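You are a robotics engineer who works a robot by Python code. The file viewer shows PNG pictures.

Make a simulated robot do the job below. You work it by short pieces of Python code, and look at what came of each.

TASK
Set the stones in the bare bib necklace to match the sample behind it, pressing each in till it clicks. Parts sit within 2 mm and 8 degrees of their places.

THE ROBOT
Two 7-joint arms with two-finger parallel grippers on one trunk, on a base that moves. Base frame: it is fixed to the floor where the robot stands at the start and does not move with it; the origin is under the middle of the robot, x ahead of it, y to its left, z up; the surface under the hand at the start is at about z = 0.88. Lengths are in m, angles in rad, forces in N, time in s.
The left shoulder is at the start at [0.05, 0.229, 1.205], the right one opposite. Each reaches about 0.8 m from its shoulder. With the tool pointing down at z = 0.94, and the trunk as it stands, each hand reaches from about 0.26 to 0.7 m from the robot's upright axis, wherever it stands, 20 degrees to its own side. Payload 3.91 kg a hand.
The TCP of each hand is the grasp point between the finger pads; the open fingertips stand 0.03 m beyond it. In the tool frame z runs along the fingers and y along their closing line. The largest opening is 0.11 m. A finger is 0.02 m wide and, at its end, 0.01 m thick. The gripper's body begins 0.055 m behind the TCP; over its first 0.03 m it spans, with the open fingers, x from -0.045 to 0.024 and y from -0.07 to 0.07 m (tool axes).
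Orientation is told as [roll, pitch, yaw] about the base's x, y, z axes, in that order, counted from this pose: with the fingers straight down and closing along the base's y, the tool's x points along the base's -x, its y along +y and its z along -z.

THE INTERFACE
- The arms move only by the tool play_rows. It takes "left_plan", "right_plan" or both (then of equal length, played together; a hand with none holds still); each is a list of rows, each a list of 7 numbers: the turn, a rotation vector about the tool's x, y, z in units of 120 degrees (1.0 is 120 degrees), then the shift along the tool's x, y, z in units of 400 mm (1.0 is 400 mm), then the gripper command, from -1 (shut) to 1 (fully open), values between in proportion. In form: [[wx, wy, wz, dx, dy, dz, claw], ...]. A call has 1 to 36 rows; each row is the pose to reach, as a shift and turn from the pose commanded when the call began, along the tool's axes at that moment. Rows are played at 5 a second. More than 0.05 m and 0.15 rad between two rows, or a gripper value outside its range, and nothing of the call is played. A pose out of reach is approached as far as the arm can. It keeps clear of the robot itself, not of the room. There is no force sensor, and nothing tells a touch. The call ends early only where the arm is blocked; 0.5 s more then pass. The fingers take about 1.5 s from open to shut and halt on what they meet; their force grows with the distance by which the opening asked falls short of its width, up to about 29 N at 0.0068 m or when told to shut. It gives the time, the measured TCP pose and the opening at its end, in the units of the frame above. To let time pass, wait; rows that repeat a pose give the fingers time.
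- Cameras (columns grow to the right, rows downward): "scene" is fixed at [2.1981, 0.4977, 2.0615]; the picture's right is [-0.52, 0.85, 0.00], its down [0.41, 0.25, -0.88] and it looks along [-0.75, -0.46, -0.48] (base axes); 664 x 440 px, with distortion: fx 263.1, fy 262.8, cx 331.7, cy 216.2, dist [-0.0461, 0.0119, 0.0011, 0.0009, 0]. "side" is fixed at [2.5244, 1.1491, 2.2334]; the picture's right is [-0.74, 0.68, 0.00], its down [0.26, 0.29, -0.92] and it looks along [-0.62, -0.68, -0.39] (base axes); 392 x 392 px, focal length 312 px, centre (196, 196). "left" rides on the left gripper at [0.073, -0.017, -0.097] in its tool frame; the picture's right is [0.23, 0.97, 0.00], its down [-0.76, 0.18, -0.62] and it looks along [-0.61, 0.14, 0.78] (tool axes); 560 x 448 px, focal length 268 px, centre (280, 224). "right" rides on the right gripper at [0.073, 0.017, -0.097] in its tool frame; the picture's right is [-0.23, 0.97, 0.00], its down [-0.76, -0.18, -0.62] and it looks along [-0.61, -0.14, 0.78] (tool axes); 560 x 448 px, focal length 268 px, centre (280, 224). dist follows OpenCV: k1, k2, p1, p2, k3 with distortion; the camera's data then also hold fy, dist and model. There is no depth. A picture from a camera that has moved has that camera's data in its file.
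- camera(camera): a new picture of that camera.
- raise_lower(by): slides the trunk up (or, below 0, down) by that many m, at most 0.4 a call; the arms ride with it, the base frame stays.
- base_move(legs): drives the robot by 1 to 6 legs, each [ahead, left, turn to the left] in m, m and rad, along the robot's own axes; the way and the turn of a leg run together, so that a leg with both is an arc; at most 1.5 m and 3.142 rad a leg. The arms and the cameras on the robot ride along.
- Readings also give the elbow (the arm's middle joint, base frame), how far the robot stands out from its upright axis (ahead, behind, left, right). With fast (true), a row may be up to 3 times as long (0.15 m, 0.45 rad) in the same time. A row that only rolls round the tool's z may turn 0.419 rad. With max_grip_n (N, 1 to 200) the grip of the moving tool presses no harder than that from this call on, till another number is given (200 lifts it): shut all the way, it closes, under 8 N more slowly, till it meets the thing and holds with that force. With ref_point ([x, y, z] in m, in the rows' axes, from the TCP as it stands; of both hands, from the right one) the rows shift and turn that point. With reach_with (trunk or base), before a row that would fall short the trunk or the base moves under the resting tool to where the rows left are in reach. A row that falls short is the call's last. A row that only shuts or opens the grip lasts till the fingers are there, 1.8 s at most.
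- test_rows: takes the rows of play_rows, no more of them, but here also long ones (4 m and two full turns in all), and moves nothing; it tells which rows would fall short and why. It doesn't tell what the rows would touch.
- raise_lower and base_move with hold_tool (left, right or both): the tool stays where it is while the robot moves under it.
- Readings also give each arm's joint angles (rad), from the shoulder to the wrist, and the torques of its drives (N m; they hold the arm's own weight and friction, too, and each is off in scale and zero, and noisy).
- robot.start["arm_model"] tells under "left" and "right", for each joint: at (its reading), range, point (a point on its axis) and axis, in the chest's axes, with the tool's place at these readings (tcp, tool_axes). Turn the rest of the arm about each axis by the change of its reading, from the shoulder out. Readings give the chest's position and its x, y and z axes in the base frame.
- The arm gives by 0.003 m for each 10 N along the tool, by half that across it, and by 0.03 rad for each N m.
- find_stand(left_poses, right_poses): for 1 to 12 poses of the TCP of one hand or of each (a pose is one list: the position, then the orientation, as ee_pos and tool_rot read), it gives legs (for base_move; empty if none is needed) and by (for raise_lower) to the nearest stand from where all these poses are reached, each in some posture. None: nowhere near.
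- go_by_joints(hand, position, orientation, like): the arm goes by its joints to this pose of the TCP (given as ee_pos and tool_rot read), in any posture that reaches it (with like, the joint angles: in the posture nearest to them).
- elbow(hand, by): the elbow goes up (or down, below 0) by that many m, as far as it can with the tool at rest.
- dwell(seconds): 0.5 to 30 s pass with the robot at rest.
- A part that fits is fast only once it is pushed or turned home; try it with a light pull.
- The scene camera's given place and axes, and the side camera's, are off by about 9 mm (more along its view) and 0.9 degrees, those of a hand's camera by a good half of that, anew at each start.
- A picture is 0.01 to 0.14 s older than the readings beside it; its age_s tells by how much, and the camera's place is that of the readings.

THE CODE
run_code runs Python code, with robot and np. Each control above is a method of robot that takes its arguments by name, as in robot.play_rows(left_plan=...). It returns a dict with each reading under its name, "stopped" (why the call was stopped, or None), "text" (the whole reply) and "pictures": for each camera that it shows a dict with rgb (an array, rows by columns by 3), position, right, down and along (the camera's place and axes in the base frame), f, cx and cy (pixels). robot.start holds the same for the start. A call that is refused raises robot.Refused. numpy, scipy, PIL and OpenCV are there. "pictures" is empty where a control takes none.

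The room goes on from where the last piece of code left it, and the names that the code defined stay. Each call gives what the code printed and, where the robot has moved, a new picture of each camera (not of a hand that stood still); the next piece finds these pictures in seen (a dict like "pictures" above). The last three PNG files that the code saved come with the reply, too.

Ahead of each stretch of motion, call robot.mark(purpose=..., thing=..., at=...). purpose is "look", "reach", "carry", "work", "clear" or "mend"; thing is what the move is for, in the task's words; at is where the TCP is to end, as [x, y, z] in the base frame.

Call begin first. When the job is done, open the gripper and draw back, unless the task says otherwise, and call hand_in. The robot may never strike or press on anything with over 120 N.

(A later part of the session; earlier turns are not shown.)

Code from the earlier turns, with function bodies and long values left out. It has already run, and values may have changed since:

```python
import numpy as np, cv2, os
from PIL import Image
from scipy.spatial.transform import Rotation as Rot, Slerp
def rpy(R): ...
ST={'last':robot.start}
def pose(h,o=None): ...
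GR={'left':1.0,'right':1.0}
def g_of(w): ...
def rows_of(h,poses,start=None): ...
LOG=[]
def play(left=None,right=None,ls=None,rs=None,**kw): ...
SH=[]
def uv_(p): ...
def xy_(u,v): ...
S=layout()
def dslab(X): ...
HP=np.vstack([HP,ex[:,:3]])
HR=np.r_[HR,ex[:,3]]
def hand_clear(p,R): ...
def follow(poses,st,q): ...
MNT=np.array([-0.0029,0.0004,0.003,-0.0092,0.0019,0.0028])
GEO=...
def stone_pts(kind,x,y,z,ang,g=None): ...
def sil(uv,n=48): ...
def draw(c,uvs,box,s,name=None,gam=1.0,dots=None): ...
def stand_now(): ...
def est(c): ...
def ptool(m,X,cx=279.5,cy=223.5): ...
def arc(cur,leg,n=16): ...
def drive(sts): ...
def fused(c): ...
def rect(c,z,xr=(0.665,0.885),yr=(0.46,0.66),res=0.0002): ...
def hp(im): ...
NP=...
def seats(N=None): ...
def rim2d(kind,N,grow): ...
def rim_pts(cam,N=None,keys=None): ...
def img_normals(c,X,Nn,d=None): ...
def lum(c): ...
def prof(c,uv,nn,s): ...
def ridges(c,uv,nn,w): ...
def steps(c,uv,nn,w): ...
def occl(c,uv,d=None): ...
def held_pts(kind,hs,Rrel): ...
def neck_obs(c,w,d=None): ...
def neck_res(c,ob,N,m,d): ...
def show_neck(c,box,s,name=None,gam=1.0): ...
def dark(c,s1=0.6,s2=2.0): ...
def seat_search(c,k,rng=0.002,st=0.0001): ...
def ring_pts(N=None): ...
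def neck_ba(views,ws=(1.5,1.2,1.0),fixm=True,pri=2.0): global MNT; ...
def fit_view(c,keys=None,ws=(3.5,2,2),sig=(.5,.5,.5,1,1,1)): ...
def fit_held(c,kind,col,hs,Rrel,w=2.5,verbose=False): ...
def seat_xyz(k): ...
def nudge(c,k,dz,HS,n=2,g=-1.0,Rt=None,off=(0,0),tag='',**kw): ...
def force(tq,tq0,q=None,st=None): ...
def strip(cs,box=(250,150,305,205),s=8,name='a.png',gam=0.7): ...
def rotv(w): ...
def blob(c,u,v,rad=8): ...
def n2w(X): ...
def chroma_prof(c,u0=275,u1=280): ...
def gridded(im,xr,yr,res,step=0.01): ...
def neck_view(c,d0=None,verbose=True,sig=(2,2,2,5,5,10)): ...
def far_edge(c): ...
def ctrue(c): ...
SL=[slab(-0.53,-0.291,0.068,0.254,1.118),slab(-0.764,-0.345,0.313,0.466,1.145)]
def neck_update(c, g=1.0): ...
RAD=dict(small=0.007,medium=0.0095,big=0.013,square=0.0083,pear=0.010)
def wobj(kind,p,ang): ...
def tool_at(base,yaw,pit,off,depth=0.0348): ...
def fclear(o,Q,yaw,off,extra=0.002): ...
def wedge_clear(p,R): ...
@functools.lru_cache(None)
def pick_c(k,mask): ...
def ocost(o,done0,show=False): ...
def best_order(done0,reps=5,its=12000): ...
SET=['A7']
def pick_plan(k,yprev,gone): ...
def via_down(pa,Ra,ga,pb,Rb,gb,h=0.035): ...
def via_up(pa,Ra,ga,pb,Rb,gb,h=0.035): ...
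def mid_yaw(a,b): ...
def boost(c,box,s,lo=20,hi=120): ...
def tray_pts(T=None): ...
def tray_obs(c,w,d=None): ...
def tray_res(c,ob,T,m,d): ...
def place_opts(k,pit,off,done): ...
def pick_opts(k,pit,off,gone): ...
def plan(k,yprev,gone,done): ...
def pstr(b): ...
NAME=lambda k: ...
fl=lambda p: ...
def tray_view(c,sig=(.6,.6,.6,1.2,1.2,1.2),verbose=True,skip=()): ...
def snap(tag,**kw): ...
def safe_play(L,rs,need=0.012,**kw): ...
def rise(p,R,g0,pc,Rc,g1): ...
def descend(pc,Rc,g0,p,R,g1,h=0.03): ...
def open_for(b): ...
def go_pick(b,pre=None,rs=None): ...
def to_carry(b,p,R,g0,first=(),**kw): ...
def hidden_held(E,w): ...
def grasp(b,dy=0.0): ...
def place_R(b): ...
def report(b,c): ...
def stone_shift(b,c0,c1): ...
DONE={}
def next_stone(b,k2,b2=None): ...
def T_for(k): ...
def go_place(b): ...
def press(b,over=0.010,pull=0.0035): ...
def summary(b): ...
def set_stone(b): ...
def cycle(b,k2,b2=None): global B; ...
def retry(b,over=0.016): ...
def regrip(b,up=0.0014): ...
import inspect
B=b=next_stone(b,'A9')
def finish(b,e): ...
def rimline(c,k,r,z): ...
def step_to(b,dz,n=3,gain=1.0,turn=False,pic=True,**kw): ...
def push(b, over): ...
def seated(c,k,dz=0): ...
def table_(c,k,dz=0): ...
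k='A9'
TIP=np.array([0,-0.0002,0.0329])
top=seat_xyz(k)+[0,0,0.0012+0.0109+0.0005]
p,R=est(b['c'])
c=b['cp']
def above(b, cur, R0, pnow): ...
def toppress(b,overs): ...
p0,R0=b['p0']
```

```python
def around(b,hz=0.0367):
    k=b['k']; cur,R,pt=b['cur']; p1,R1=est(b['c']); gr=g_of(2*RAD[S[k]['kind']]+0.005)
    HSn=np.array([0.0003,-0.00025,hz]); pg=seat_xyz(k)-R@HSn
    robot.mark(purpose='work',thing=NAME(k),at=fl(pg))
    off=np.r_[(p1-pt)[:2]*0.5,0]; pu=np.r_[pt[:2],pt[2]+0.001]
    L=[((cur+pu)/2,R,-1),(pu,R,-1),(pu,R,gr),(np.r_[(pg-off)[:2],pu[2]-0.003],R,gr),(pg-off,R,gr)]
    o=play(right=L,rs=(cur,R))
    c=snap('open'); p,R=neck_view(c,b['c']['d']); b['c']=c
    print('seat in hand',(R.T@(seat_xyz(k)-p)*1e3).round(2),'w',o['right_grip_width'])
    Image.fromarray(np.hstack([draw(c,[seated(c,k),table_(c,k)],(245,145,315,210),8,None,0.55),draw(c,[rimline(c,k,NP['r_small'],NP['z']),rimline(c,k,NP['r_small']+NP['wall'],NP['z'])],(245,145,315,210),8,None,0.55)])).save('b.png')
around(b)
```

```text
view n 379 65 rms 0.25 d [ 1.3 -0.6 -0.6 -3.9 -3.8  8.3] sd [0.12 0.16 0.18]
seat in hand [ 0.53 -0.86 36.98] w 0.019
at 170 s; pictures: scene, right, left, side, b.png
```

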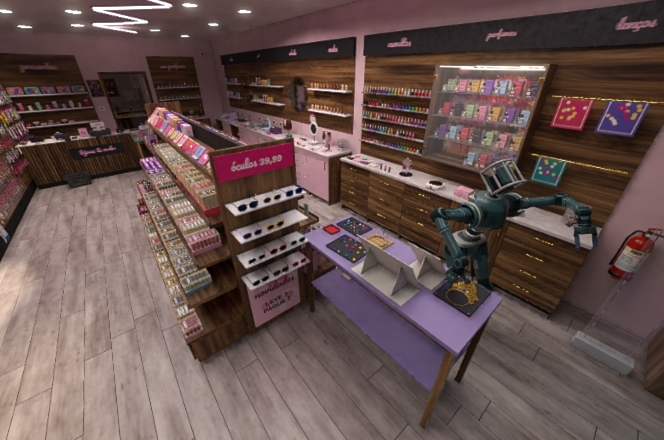

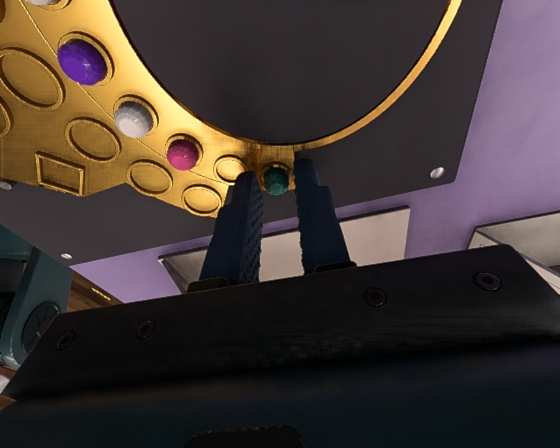

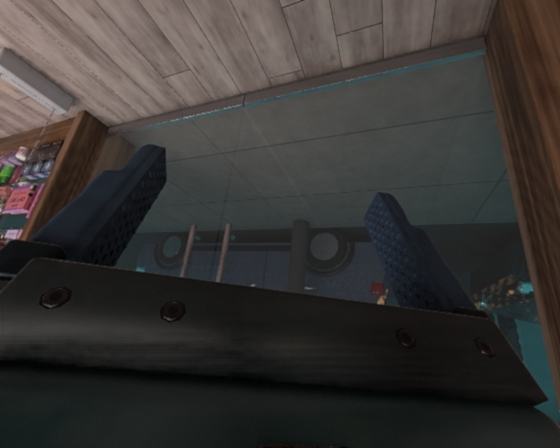

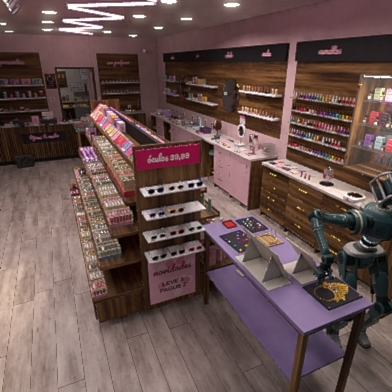

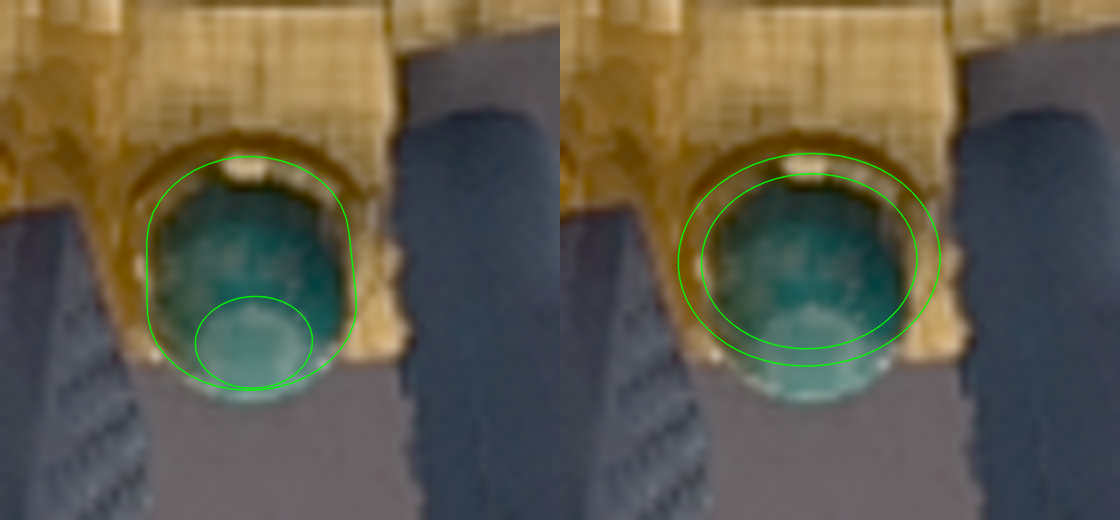

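```python
def lightpull(b,h0=0.0008,pull=0.003):
    k=b['k']; gr=GR['right']; p,R=est(b['c']); hs=R.T@(seat_xyz(k)-p); p2=p+R[:,1]*(hs[1]+0.00025)*0.8
    o=play(right=[(p2,R,gr),(p2,R,-1)],rs=(p,R),max_grip_n=2); b['tq0']=np.array(o['right_joint torques'])
    c=snap('lightgrip',held=b['held']); p1,R=neck_view(c,b['c']['d']); hs=R.T@(seat_xyz(k)+[0,0,h0]-p1); print('in hand',(hs*1e3).round(2),o['right_grip_width'])
    b['held']=b['held']-b['HS']+hs; b['HS']=hs; c['held']=b['held']; e1=report(b,c); b['ce']=c
    o=play(right=[(p1+[0,0,z],R,-1) for z in(pull/2,pull)],rs=(p1,R),max_grip_n=2)
    c2_=snap('pull',held=b['held']); neck_view(c2_,c['d'],verbose=True,sig=(4,4,4,30,30,15)); e2=report(b,c2_); s2=stone_shift(b,c,c2_); b['c']=c2_
    r=e2[2]-e1[2]+s2[0]/0.95; b['ok']=abs(r)<0.6; b['strip']=[c,c2_]
    print('rose %.2f'%r,s2,'force',force(o['right_joint torques'],b['tq0']).round(1),'holds' if b['ok'] else 'DOES NOT HOLD')
    Image.fromarray(np.hstack([draw(x,[],(245,145,315,210),8,None,0.55) for x in(c,c2_)])).save('b.png')
lightpull(b)
```

```text
view n 359 66 rms 0.25 d [ 0.6 -0.2 -1.1 -6.3 -3.6  7.3] sd [0.12 0.16 0.18]
in hand [-0.33 -0.06 35.69] 0.0134
  stone-seat [0.  0.  0.8] tilt mrad [-5.  6.] 
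  view n 377 67 rms 0.24 d [ 0.9  0.1  0.8 -8.1 -3.9 10.8] sd [0.12 0.18 0.19]
  stone-seat [0.11 0.19 4.28] tilt mrad [-5. 10.] 
rose 3.48 (np.float64(3.552713678800501e-15), np.float64(0.988815325422407)) force [-0.7  0.4  0.1] DOES NOT HOLD
at 172 s; pictures: scene, right, side, b.png
```

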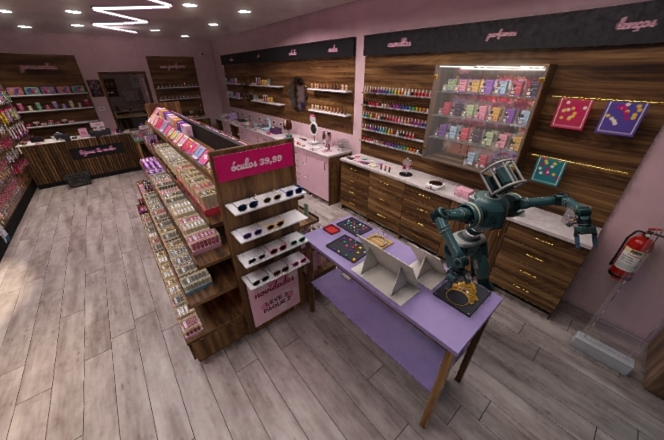

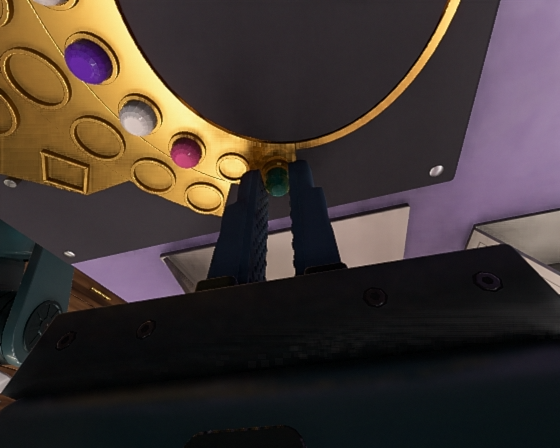

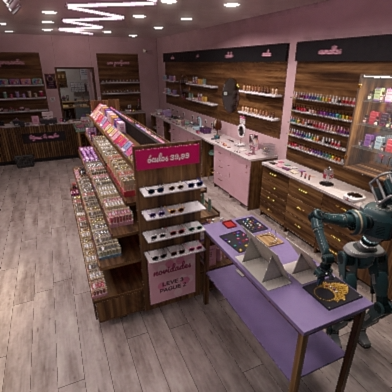

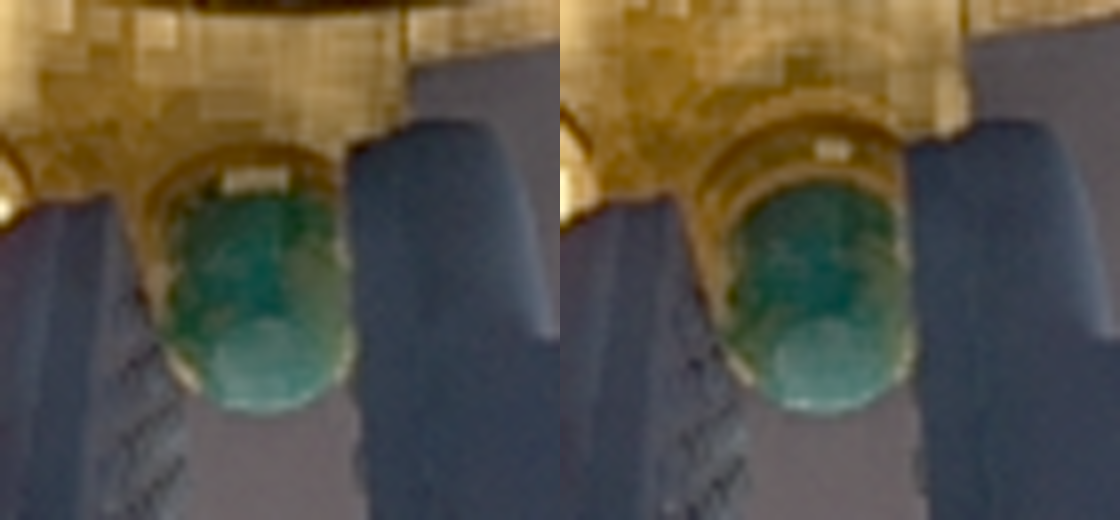

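```python
print([(i,c['h'],c['tag']) for i,c in enumerate(SH)][:60], len(SH))
sp=np.r_[xy_(-0.41,0.3),1.0]; print(sp, SL[:3] if len(SL)<10 else len(SL))
th=[cv2.resize(c['rgb'],(210,168)) for c in SH[:30]]
while len(th)%6: th.append(np.zeros_like(th[0]))
Image.fromarray(np.vstack([np.hstack(th[i:i+6]) for i in range(0,len(th),6)])).save('b.png')
```

```text
[(0, 'left', 'sample0'), (1, 'right', 'tray0'), (2, 'right', 'tray1'), (3, 'right', 'tray2'), (4, 'right', 'tray3'), (5, 'right', 'grip'), (6, 'right', 'carry'), (7, 'right', 'neck0'), (8, 'right', 'neck1'), (9, 'right', 'neck2'), (10, 'right', 'A7'), (11, 'right', 'again'), (12, 'right', 'again'), (13, 'right', 'A7'), (14, 'right', 'A7'), (15, 'right', 'A7'), (16, 'right', 'eased'), (17, 'right', 'pulled'), (18, 'right', 'after'), (19, 'right', 'mended'), (20, 'right', 'A7'), (21, 'right', 'A7'), (22, 'right', 'A7'), (23, 'right', 'A7'), (24, 'right', 'clear'), (25, 'right', 'press3'), (26, 'right', 'press4'), (27, 'right', 'eased'), (28, 'right', 'pull'), (29, 'right', 'free'), (30, 'right', 'carry'), (31, 'right', 'pre'), (32, 'right', 'T'), (33, 'right', 'hover'), (34, 'right', 'grip'), (35, 'right', 'pre'), (36, 'right', 'N'), (37, 'right', 'hover'), (38, 'right', 'near'), (39, 'right', 'near'), (40, 'right', 'eased'), (41, 'right', 'pull'), (42, 'right', 'carry'), (43, 'right', 'pre'), (44, 'right', 'T'), (45, 'right', 'hover'), (46, 'right', 'grip'), (47, 'right', 'pre'), (48, 'right', 'N'), (49, 'right', 'hover'), (50, 'right', 'near'), (51, 'right', 'eased'), (52, 'right', 'pull'), (53, 'right', 'carry'), (54, 'right', 'pre'), (55, 'right', 'T'), (56, 'right', 'hover'), (57, 'right', 'grip'), (58, 'right', 'pre'), (59, 'right', 'N')] 108
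[0.86109074 0.28653782 1.        ] [(array([0.60314493, 0.24545301, 0.882     ]), array([0.31399246, 0.94942548, 0.        ]), array([ 0.5876912 , -0.19436028,  0.78539362]), 0.23900000000000005, np.float64(0.30048627256498767)), (array([ 0.76227994, -0.0536407 ,  0.882     ]), array([0.31399246, 0.94942548, 0.        ]), array([ 0.47741759, -0.15789077,  0.86437431]), 0.41900000000000004, np.float64(0.3042663307038753))]
at 172 s; pictures: b.png
```

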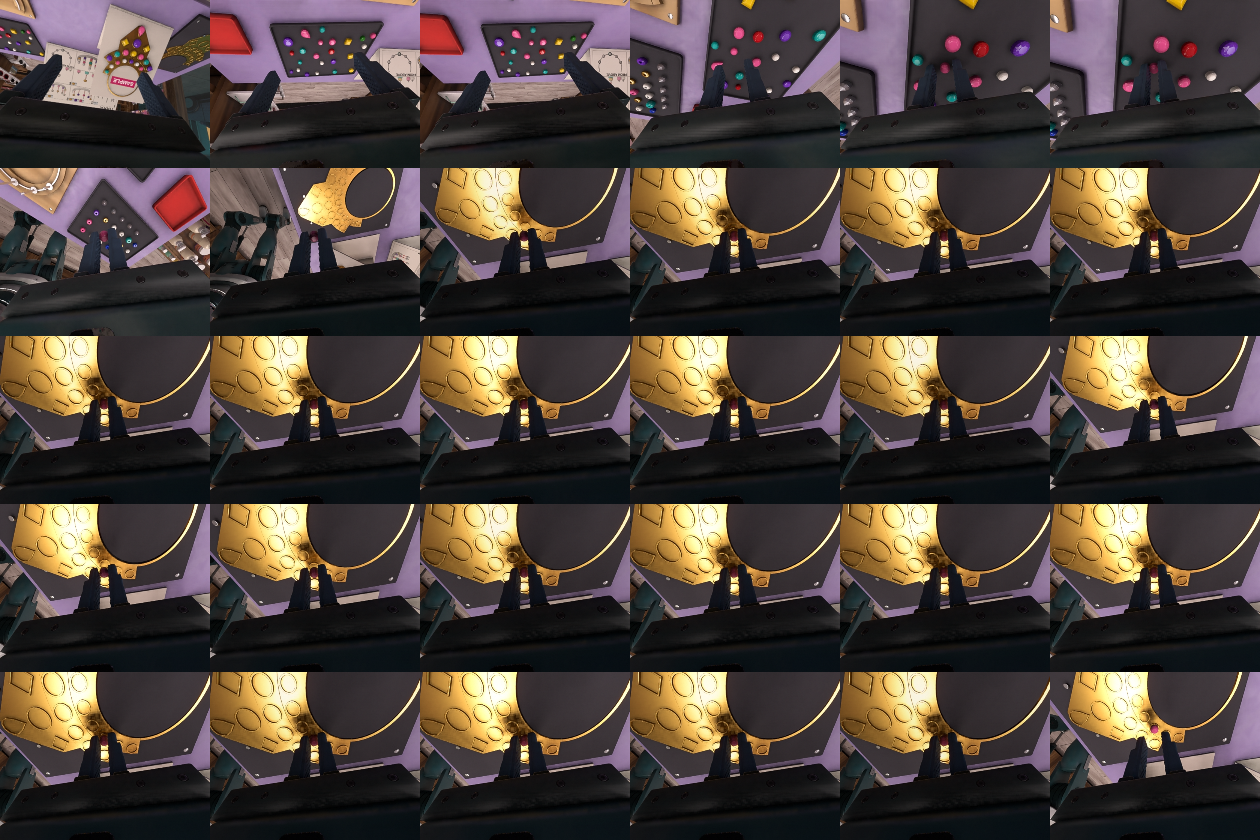

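```python
draw(SH[0],[],(260,50,420,250),6,'a.png',0.8)
draw(SH[2],[],(150,50,470,215),4,'b.png',0.8);
```

```text
at 172 s; pictures: a.png, b.png
```

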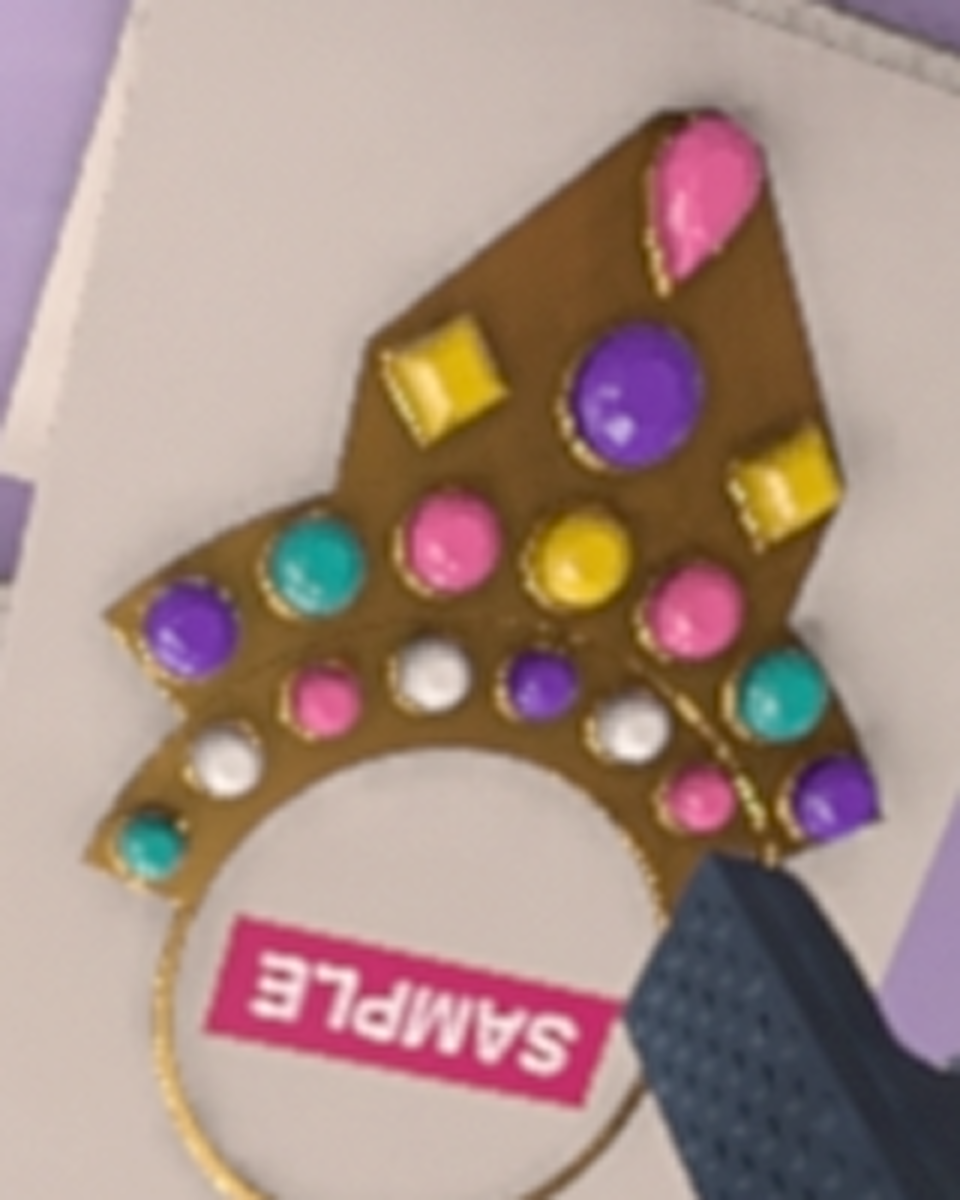

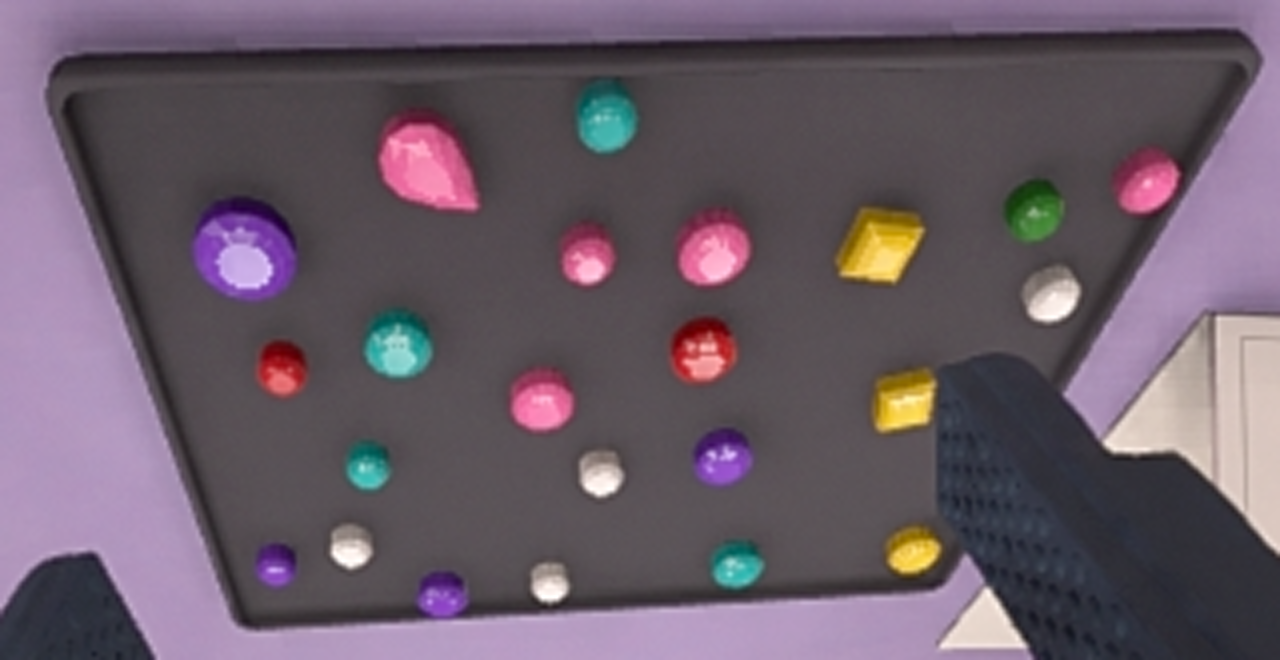

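```python
rows=[]
for kk in('A6','A5','A4'):
    d=DONE[kk]; st=d['strip']; print(kk,'slip',np.round(stone_shift(d,st[0],st[1]),2),np.round(stone_shift(d,st[1],st[2]),2),[np.round(report(d,c),2)[2] for c in st])
print(NP['cx'],NP['cy'])
for i,c in enumerate(SH):
    if i>=59: print(i,c['tag'],end='; ')
```

```text
Traceback (most recent call last):
  File "code96", line 3, in <module>
    d=DONE[kk]; st=d['strip']; print(kk,'slip',np.round(stone_shift(d,st[0],st[1]),2),np.round(stone_shift(d,st[1],st[2]),2),[np.round(report(d,c),2)[2] for c in st])
                   ~^^^^^^^^^
KeyError: 'strip'
at 172 s; pictures: none, as the robot has not moved
```

```python
print([(i,c['tag']) for i,c in enumerate(SH) if i>=59])
def sv(c,k,s=7): 
    return draw(c,[seated(c,k),table_(c,k)],(252,152,304,206),s//1,None,0.6)
rows=[]
for kk,idx in(('A7',(22,23,26,27)),('A6',(38,39,40,41)),('A5',(49,50,51,52))):
    rows.append(np.hstack([sv(SH[i],kk,6) if 'd' in SH[i] else np.zeros((324,312,3),np.uint8) for i in idx]))
Image.fromarray(np.vstack(rows)).save('b.png'); os.remove('a.png')
for kk,i,j in(('A6',39,40),('A5',50,51)): print(kk,np.round(stone_shift(DONE[kk],SH[i],SH[j]),2),report(DONE[kk],SH[i])[2],report(DONE[kk],SH[j])[2])
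```

```text
[(59, 'N'), (60, 'hover'), (61, 'near'), (62, 'eased'), (63, 'pull'), (64, 'hover'), (65, 'near'), (66, 'eased'), (67, 'pull'), (68, 'open'), (69, 'regrip'), (70, 'eased'), (71, 'pull'), (72, 'carry'), (73, 'pre'), (74, 'T'), (75, 'hover'), (76, 'grip'), (77, 'pre'), (78, 'N'), (79, 'hover'), (80, 'near'), (81, 'near'), (82, 'eased'), (83, 'pull'), (84, 'near'), (85, 'peak'), (86, 'above'), (87, 'top'), (88, 'top'), (89, 'top'), (90, 'top'), (91, 'top'), (92, 'top'), (93, 'open'), (94, 'lightgrip'), (95, 'pull'), (96, 'hover'), (97, 'near'), (98, 'near'), (99, 'peak'), (100, 'above'), (101, 'top'), (102, 'top'), (103, 'top'), (104, 'top'), (105, 'open'), (106, 'lightgrip'), (107, 'pull')]
  stone-seat [0.37 0.14 0.39] tilt mrad [ 1. -2.] 
  stone-seat [ 0.54  0.24 -0.04] tilt mrad [ 0. -2.] 
A6 [0.8  0.99] 0.39356383488742264 -0.03836869030549028
  stone-seat [0.86 0.1  0.94] tilt mrad [-5.  4.] 
  stone-seat [0.93 0.17 0.62] tilt mrad [-4.  6.] 
A5 [0.4  0.99] 0.9408622910361819 0.6213699992202448
at 172 s; pictures: b.png
```

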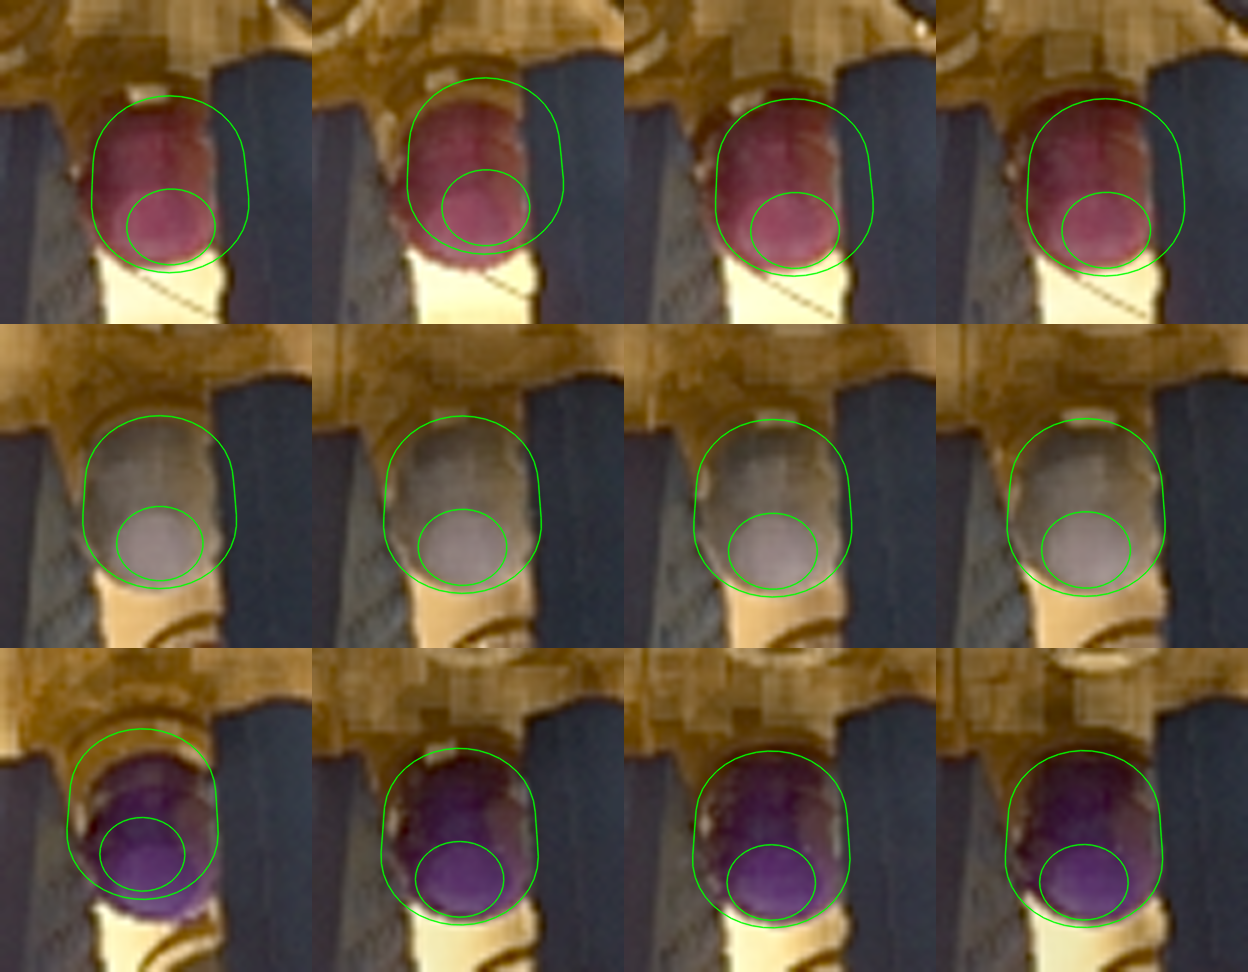

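```python
for pit in(0,-0.04,-0.07,-0.1):
    for off in(0,-0.004,0.004):
        A=place_opts('A9',pit,off,SET)
        A=A[np.argsort(-A[:,3])][:3]
        print(pit,off,[(int(np.degrees(a[0])),round(a[2]*1e3,1),round(a[3]*1e3,1)) for a in A])
print(uv_(seat_xyz('A9')[:2]),HP.shape,np.round(HP.min(0),3),np.round(HP.max(0),3),np.unique(np.round(HR,3)))
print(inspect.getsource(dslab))
for i in(82,85,99): 
    o=SH[i]['o']; print(i,SH[i]['tag'],force(o['right_joint torques'],np.array(SH[79]['o']['right_joint torques']),o['right_joint angles']).round(1))
```

```text
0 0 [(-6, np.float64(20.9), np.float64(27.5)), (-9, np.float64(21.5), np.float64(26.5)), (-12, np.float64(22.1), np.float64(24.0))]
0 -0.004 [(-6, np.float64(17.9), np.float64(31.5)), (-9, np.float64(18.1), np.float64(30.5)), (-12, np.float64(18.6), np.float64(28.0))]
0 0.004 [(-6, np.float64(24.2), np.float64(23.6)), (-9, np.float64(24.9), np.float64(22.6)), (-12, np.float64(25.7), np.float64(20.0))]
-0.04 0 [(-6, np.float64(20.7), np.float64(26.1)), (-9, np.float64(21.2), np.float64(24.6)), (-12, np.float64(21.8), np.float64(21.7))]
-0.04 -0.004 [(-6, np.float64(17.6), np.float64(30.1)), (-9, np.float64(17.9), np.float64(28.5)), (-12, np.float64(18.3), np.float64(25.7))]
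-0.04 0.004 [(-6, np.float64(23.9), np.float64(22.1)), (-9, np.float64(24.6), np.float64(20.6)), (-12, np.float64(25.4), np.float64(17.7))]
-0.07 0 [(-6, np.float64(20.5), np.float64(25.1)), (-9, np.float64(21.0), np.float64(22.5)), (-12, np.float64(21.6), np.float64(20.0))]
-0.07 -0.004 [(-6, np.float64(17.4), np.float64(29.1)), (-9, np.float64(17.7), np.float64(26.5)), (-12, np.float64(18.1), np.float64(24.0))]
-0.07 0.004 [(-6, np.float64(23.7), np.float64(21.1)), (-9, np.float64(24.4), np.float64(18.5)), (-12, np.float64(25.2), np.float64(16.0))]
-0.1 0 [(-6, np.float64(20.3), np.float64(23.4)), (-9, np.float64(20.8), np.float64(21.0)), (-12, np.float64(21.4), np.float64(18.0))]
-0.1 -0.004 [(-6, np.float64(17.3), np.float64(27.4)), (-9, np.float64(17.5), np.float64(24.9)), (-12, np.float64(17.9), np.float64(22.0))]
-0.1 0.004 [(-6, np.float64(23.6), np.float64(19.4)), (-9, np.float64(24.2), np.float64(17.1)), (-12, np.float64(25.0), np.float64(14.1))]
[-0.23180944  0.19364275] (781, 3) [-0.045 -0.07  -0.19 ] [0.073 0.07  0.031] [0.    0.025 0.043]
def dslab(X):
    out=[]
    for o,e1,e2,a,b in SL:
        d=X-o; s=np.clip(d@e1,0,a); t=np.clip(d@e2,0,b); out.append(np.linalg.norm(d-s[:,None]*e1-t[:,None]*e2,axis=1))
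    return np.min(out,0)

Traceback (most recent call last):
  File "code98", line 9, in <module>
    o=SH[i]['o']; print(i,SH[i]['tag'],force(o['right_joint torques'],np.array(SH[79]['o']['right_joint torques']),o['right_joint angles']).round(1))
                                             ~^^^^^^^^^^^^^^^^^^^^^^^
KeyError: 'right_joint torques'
at 172 s; pictures: none, as the robot has not moved
```

```python
k='A9'; p,R=est(b['c']); print(rpy(R), b['Rrel'][:,2])
b['y']=np.radians(-9); Rt=place_R(b); print(rpy(Rt)); pt=seat_xyz(k)-Rt@b['HS']
eu=np.r_[xy_(1,0)-xy_(0,0),0]; ev=np.r_[xy_(0,1)-xy_(0,0),0]
def swing(p,R,pt,Rt,a,g,n=14,h=0.028,w=0.0):
    from scipy.spatial.transform import Slerp
    sl=Slerp([0,1],Rot.from_matrix([R,Rt])); L=[(p+[0,0,0.005],R,g)]
    for s in np.linspace(0,1,n+1):
        L.append((p*(1-s)+pt*s+[0,0,0.012+(h-0.012)*np.sin(np.pi*s)**0.5 if 0<s<1 else 0.012]+(eu*a+ev*w)*np.sin(np.pi*s),sl(s).as_matrix(),g))
    return L
for a in(0,0.015,0.03,0.04):
    L=swing(p,R,pt,Rt,a,-1); print(a,[int(hand_clear(x,r)*1e3) for x,r,_ in L])
print(hand_clear(pt,Rt),hand_clear(*tool_at(seat_xyz(k),b['y'],0,0)))
print(follow(L,stand_now(),np.array(ST['last']['right_joint angles']))[1:4]); print(robot.test_rows(right_plan=rows_of('right',L,(p,R)))['text'])
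```

```text
[-0.1435176  -0.09677974  0.01861369] [-0.13716924 -0.00128222 -0.9905468 ]
[-0.13969623 -0.09543831 -0.14069727]
0 [29, 29, 29, 29, 29, 29, 29, 29, 29, 29, 29, 29, 30, 30, 30, 31]
0.015 [29, 29, 32, 35, 38, 40, 42, 43, 44, 44, 43, 41, 39, 36, 34, 31]
0.03 [29, 29, 35, 42, 47, 52, 56, 58, 59, 58, 56, 52, 48, 43, 37, 31]
0.04 [29, 29, 38, 46, 54, 60, 65, 68, 68, 68, 65, 60, 54, 47, 39, 31]
0.033777640278474304 0.03345980234739105
(np.float64(0.00017481869862383384), np.float64(0.029398325468135054), np.float64(0.04767440212818343))
every row is in reach
at 172 s; pictures: scene, side
```

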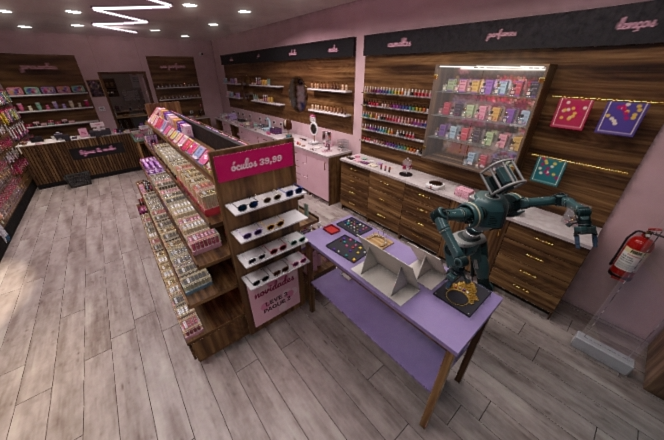

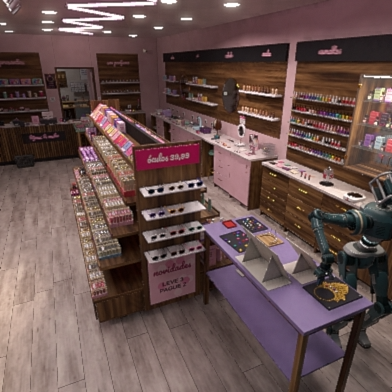

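```python
import dis,types,builtins
def gl(co):
    out={i.argval for i in dis.get_instructions(co) if i.opname=='LOAD_GLOBAL'}
    for x in co.co_consts:
        if isinstance(x,types.CodeType): out|=gl(x)
    return out
def deps(names):
    seen_=set(); data={}; todo=list(names)
    while todo:
        n_=todo.pop()
        if n_ in seen_: continue
        seen_.add(n_); f_=globals().get(n_)
        if isinstance(f_,types.FunctionType) and f_.__globals__ is globals():
            for m_ in gl(f_.__code__):
                v_=globals().get(m_)
                if hasattr(builtins,m_) and m_ not in globals(): continue
                if isinstance(v_,types.FunctionType): todo.append(m_)
                elif not isinstance(v_,(types.ModuleType,type)): data.setdefault(m_,[]).append(n_)
    return data
DEP=deps(['cycle','retry','regrip','finish','push','above','toppress','around','lightpull','show_neck','show_tray','rect','info','rpy'])
for n_,u_ in sorted(DEP.items()): print(n_,u_[:5])
```

```text
AM ['fk']
ASG ['grasp', 'go_pick', 'T_for', 'pstr', 'pick_opts']
BIAS ['step_to']
CARRY ['next_stone', 'to_carry', 'go_place']
CIRC ['rim2d']
CORR ['grasp']
DEPTH ['grasp']
DONE ['next_stone']
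GEO ['stone_pts', 'above']
GONE ['snap', 'grasp', 'next_stone']
GR ['lightpull', 'play', 'grasp', 'go_pick']
HD ['T_for', 'go_place']
HP ['hand_clear']
HR ['hand_clear']
LOG ['play', 'drive']
MNT ['pwd', 'show_neck', 'cam_true', 'neck_view', 'occl']
NP ['show_neck', 'ring_pts', 'seats', 'rim_pts', 'neck_view']
NP0 ['neck_update']
NV ['step_to', 'press', 'next_stone', 'go_place']
Nst ['to_carry', 'go_place']
OPT ['plan']
Q0 ['ptool', 'tool_of', 'cam_true', 'pick_opts']
R0 ['rpy', 'Rm']
RAD ['around', 'above', 'regrip', 'grasp', 'next_stone']
RIMQ ['pick_opts']
RNG ['ik']
S ['show_neck', 'rim_pts', 'neck_view', 'neck_obs', 'occl']
SET ['snap', 'next_stone']
SH ['shot']
SL ['dslab']
ST ['info', 'stand_now', 'play', 'pose', 'force']
STEPS ['step_to']
STN ['show_tray', 'grasp', 'tray_view', 'go_pick', 'T_for']
TA ['uv_', 'xy_']
TB ['uv_', 'xy_']
TIP ['toppress', 'above']
TO ['uv_', 'xy_']
TP ['tray_view', 'tray_pts', 'pick_opts']
TV ['grasp', 'go_pick']
ZT ['show_tray', 'grasp', 'tray_view', 'go_pick', 'pick_opts']
robot ['play', 'shot', 'around', 'toppress', 'push']
t0 ['ptool', 'tool_of', 'cam_true', 'pick_opts']
at 172 s; pictures: none, as the robot has not moved
```

```python
R0=np.diag([-1.,1,-1])
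KEEP={n_:np.array(globals()[n_]).copy() for n_ in('R0','Q0','t0','TA','TB','TO','MNT','HD','CARRY','Nst','ZT','HP','HR')}
def guard():
    for n_,v_ in KEEP.items(): assert np.allclose(globals()[n_],v_),n_
p,R=est(b['c']); print(rpy(R),pose('right')[0],p)
for pit in(0,-0.04,-0.07,-0.1):
    for off in(0,-0.004,0.004):
        A=place_opts('A9',pit,off,SET)
        A=A[np.argsort(-A[:,3])][:3]
        print(pit,off,[(int(np.degrees(a[0])),round(float(a[2])*1e3,1),round(float(a[3])*1e3,1)) for a in A])
A=place_opts('A9',0,0,SET); print([(int(np.degrees(a[0])),round(float(a[3])*1e3)) for a in A[::2]])
```

```text
[ 0.00702498 -0.14525974 -1.9261449 ] [0.8176 0.4946 0.9335] [0.81790161 0.49450941 0.93400197]
0 0 [(-108, 20.1, 14.0), (-111, 19.9, 12.9), (-105, 20.5, 11.5)]
0 -0.004 [(-108, 17.6, 18.0), (-111, 17.7, 16.9), (-105, 17.7, 15.5)]
0 0.004 [(-108, 23.0, 10.0), (-111, 22.5, 9.0), (-114, 22.1, 7.6)]
-0.04 0 [(-111, 19.7, 18.2), (-108, 19.9, 17.7), (-114, 19.6, 16.5)]
-0.04 -0.004 [(-111, 17.5, 22.2), (-108, 17.4, 21.7), (-114, 17.8, 20.4)]
-0.04 0.004 [(-111, 22.3, 14.2), (-108, 22.7, 13.7), (-114, 21.9, 12.5)]
-0.07 0 [(-111, 19.6, 21.1), (-114, 19.5, 20.6), (-108, 19.8, 20.5)]
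-0.07 -0.004 [(-111, 17.4, 25.0), (-114, 17.7, 24.6), (-108, 17.3, 24.5)]
-0.07 0.004 [(-111, 22.1, 17.1), (-114, 21.7, 16.6), (-108, 22.6, 16.5)]
-0.1 0 [(-111, 19.4, 23.7), (-114, 19.4, 23.7), (-108, 19.6, 23.2)]
-0.1 -0.004 [(-111, 17.3, 27.7), (-114, 17.6, 27.7), (-108, 17.2, 27.2)]
-0.1 0.004 [(-111, 22.0, 19.7), (-114, 21.6, 19.7), (-108, 22.4, 19.2)]
[(-225, 0), (-219, 0), (-213, 0), (-207, 0), (-201, 1), (-195, 0), (-189, 0), (-183, 0), (-177, 0), (-171, 0), (-165, 0), (-159, 0), (-153, 1), (-147, 1), (-141, 1), (-135, 2), (-129, 1), (-123, 6), (-117, 9), (-111, 13), (-105, 12), (-99, 7), (-93, 1), (-87, 1), (-81, 0), (-75, 0), (-69, 0), (-63, 0), (-57, 0), (-51, 0), (-45, 0), (-39, 0), (-33, 0), (-27, 0), (-21, 0), (-14, 0), (-9, 0)]
at 172 s; pictures: none, as the robot has not moved
```

```python
guard(); k='A9'; p,R=est(b['c']); b['y']=np.radians(-121); Rt=place_R(b); pt=seat_xyz(k)-Rt@b['HS']
print(rpy(Rt),[round(hand_clear(pt+[0,0,z],Rt)*1e3,1) for z in(0,0.03)])
robot.mark(purpose='mend',thing=NAME(k),at=fl(pt))
Rh=Rot.from_matrix([R,Rt]).mean().as_matrix()
L=[(p+[0,0,0.005],R,-1),((p+pt)/2+[0,0,0.024],Rh,-1),(pt+[0,0,0.028],Rt,-1),(pt+[0,0,0.014],Rt,-1),(pt+[0,0,0.0055],Rt,-1)]
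o=safe_play(L,(p,R)); b['tq0']=np.array(o['right_joint torques'])
c=snap('hover',held=b['held']); neck_view(c,b['c']['d']); b['c']=c; e=report(b,c); print(o['right_grip_width'])
draw(c,[sil(ptool(MNT,b['held']))[0]],(235,135,335,225),6,'a.png',0.6)
e=step_to(b,0.0,gain=0.85,pic=False); c=b['c']
Image.fromarray(np.hstack([draw(c,[seated(c,'A9'),table_(c,'A9')],(245,145,315,210),8,None,0.55),draw(c,[],(245,145,315,210),8,None,0.55)])).save('b.png')
```

```text
[ 0.         -0.13760319 -2.11184839] [np.float64(32.7), np.float64(27.5)]
  view n 380 63 rms 0.23 d [ 1.  -0.7 -0.8 -5.6 -4.7  9.3] sd [0.15 0.17 0.22]
  stone-seat [-0.31 -1.14  5.9 ] tilt mrad [-2. -4.] 
0.0135
  view n 309 62 rms 0.27 d [ 1.3 -0.7 -1.4 -7.2 -3.5  9.4] sd [0.17 0.18 0.23]
  stone-seat [0.06 0.14 1.01] tilt mrad [-2.  0.] 
  force [ 0.1 -0.1  3.3]
at 174 s; pictures: scene, right, side, a.png, b.png
```

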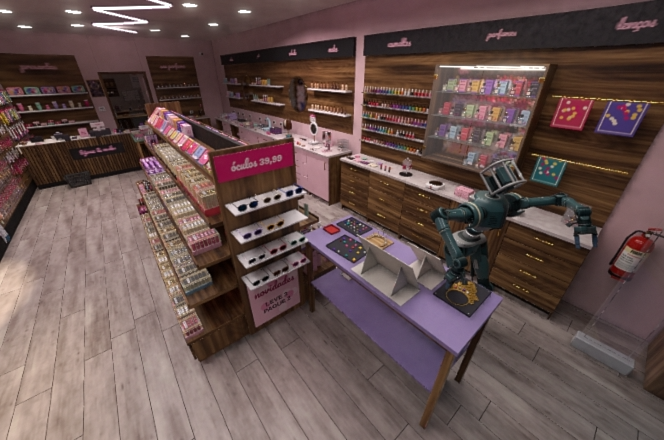

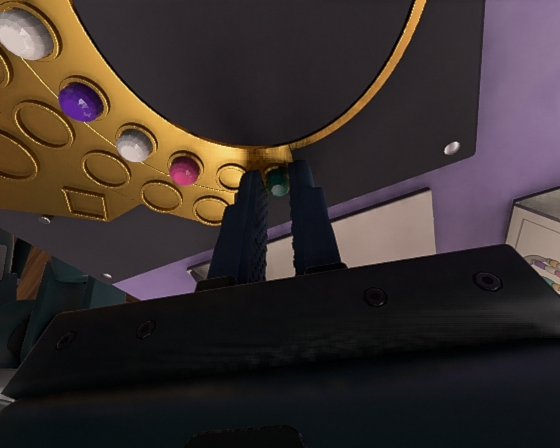

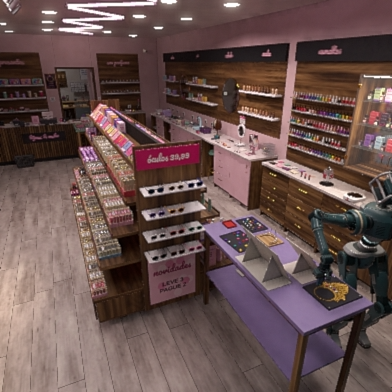

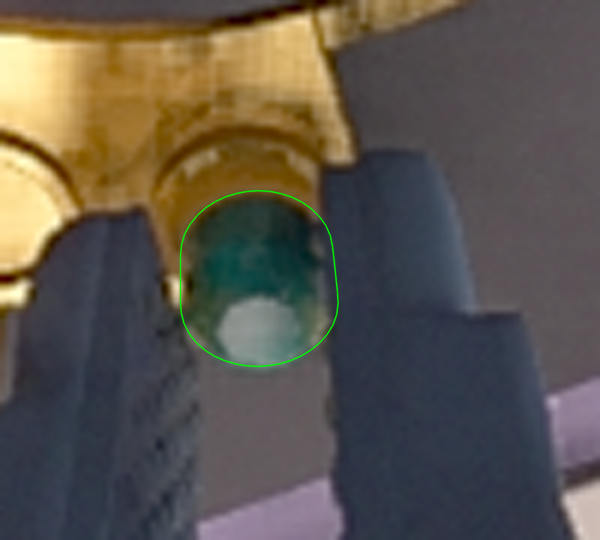

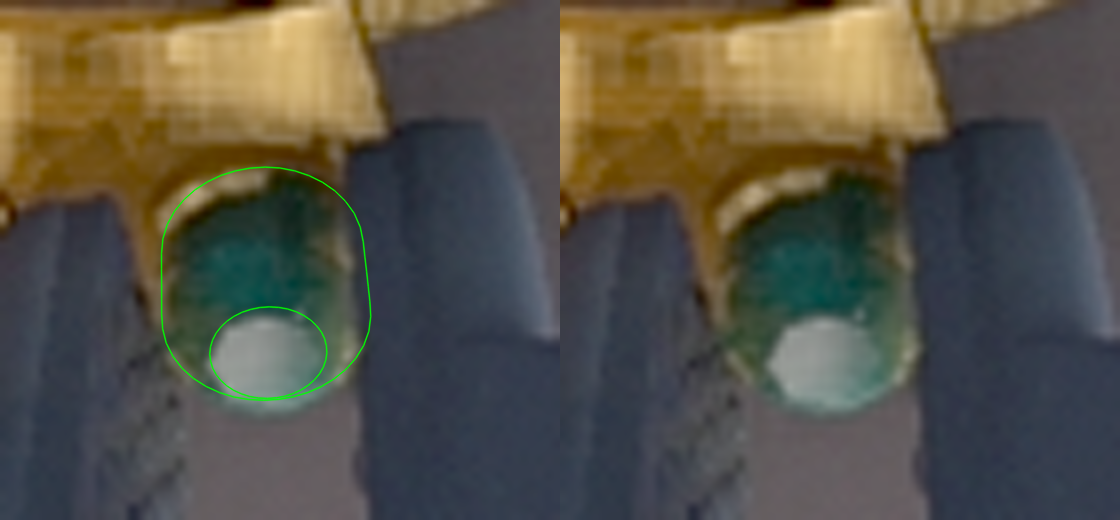

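```python
p,R=est(b['c']); pc=p+[0,0,b['zc']]; gr=g_of(2*RAD['small']+0.005)
b['y']=np.radians(-109); b['pit']=0; pg,Rg=tool_at(seat_xyz(k),b['y'],0,-0.002,0.0369)
Rh=Rot.from_matrix([R,Rg]).mean().as_matrix(); ph=seat_xyz(k)-Rh@np.array([-0.001,0,0.038])
print(hand_clear(ph,Rh),hand_clear(pg,Rg))
robot.mark(purpose='mend',thing=NAME(k),at=fl(pg))
o=play(right=[(p,R,gr),(ph,Rh,gr),(pg,Rg,gr)],rs=(pc,R))
c=snap('open'); p,R=neck_view(c,b['c']['d']); b['c']=c
print('seat in hand',(R.T@(seat_xyz(k)-p)*1e3).round(2),'w',o['right_grip_width'],rpy(R))
Image.fromarray(np.hstack([draw(c,[seated(c,k),table_(c,k)],(245,145,315,210),8,None,0.55),draw(c,[rimline(c,k,NP['r_small'],NP['z']),rimline(c,k,NP['r_small']+NP['wall'],NP['z'])],(245,145,315,210),8,None,0.55)])).save('b.png'); os.remove('a.png')
```

```text
0.02480048683441829 0.016352834608010444
  view n 429 65 rms 0.25 d [ 0.2 -1.  -1.4 -5.8 -5.6 11.2] sd [0.1  0.15 0.19]
seat in hand [-1.77  0.09 36.35] w 0.0194 [-0.00413975  0.00617436 -1.90654318]
at 175 s; pictures: scene, right, side, b.png
```

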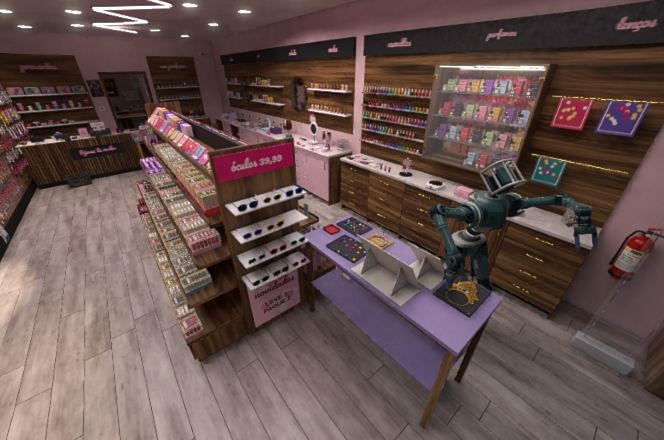

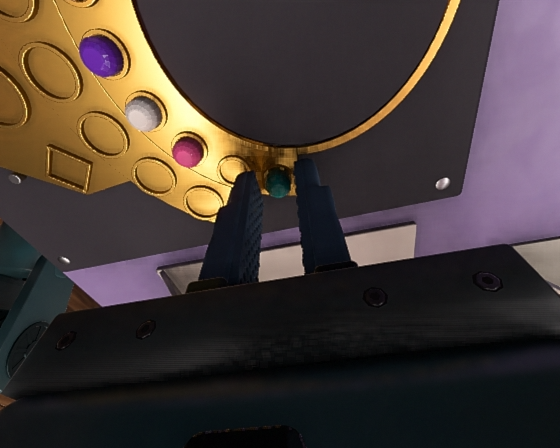

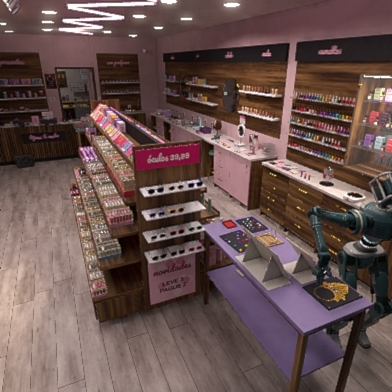

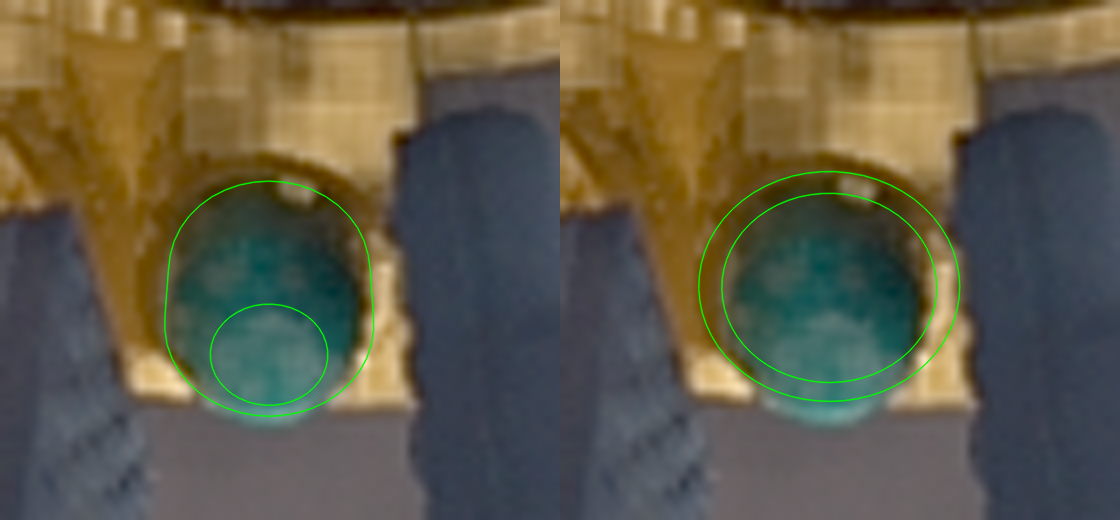

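```python
p,R=est(b['c']); p2=p+[0,0,0.0006]+R[:,1]*0.0002
o=play(right=[(p2,R,gr),(p2,R,-1)],rs=(p,R),max_grip_n=200); b['tq0']=np.array(o['right_joint torques'])
c=snap('regrip'); p,R=neck_view(c,b['c']['d']); hs=R.T@(seat_xyz(k)+[0,0,0.0008]-p); print('in hand',(hs*1e3).round(2),o['right_grip_width'])
b['Rrel']=R.T; b['HS']=hs; b['held']=stone_pts('small',0,0,0,0)@b['Rrel'].T+hs; c['held']=b['held']; b['c']=c; b['zc']=0.0
s_=push(b,0.009); c=b['cp']
Image.fromarray(np.hstack([draw(x,[seated(x,'A9'),table_(x,'A9')],(245,145,315,210),8,None,0.55) for x in(b['c0'],c)])).save('b.png')
```

```text
view n 423 62 rms 0.25 d [ 0.1 -1.  -1.4 -5.7 -5.1 10.8] sd [0.11 0.15 0.19]
in hand [-1.64  0.06 35.6 ] 0.0124
  stone-seat [0.07 0.03 0.79] tilt mrad [-4.  1.] 
  peak: sank 0.01 slip px 0.0 (0.94) force [-1.  -1.4 14.5] w 0.0124 d [ 2.2 -1.  -1.4 -5.  -3.7 12.3]
at 177 s; pictures: scene, right, side, b.png
```

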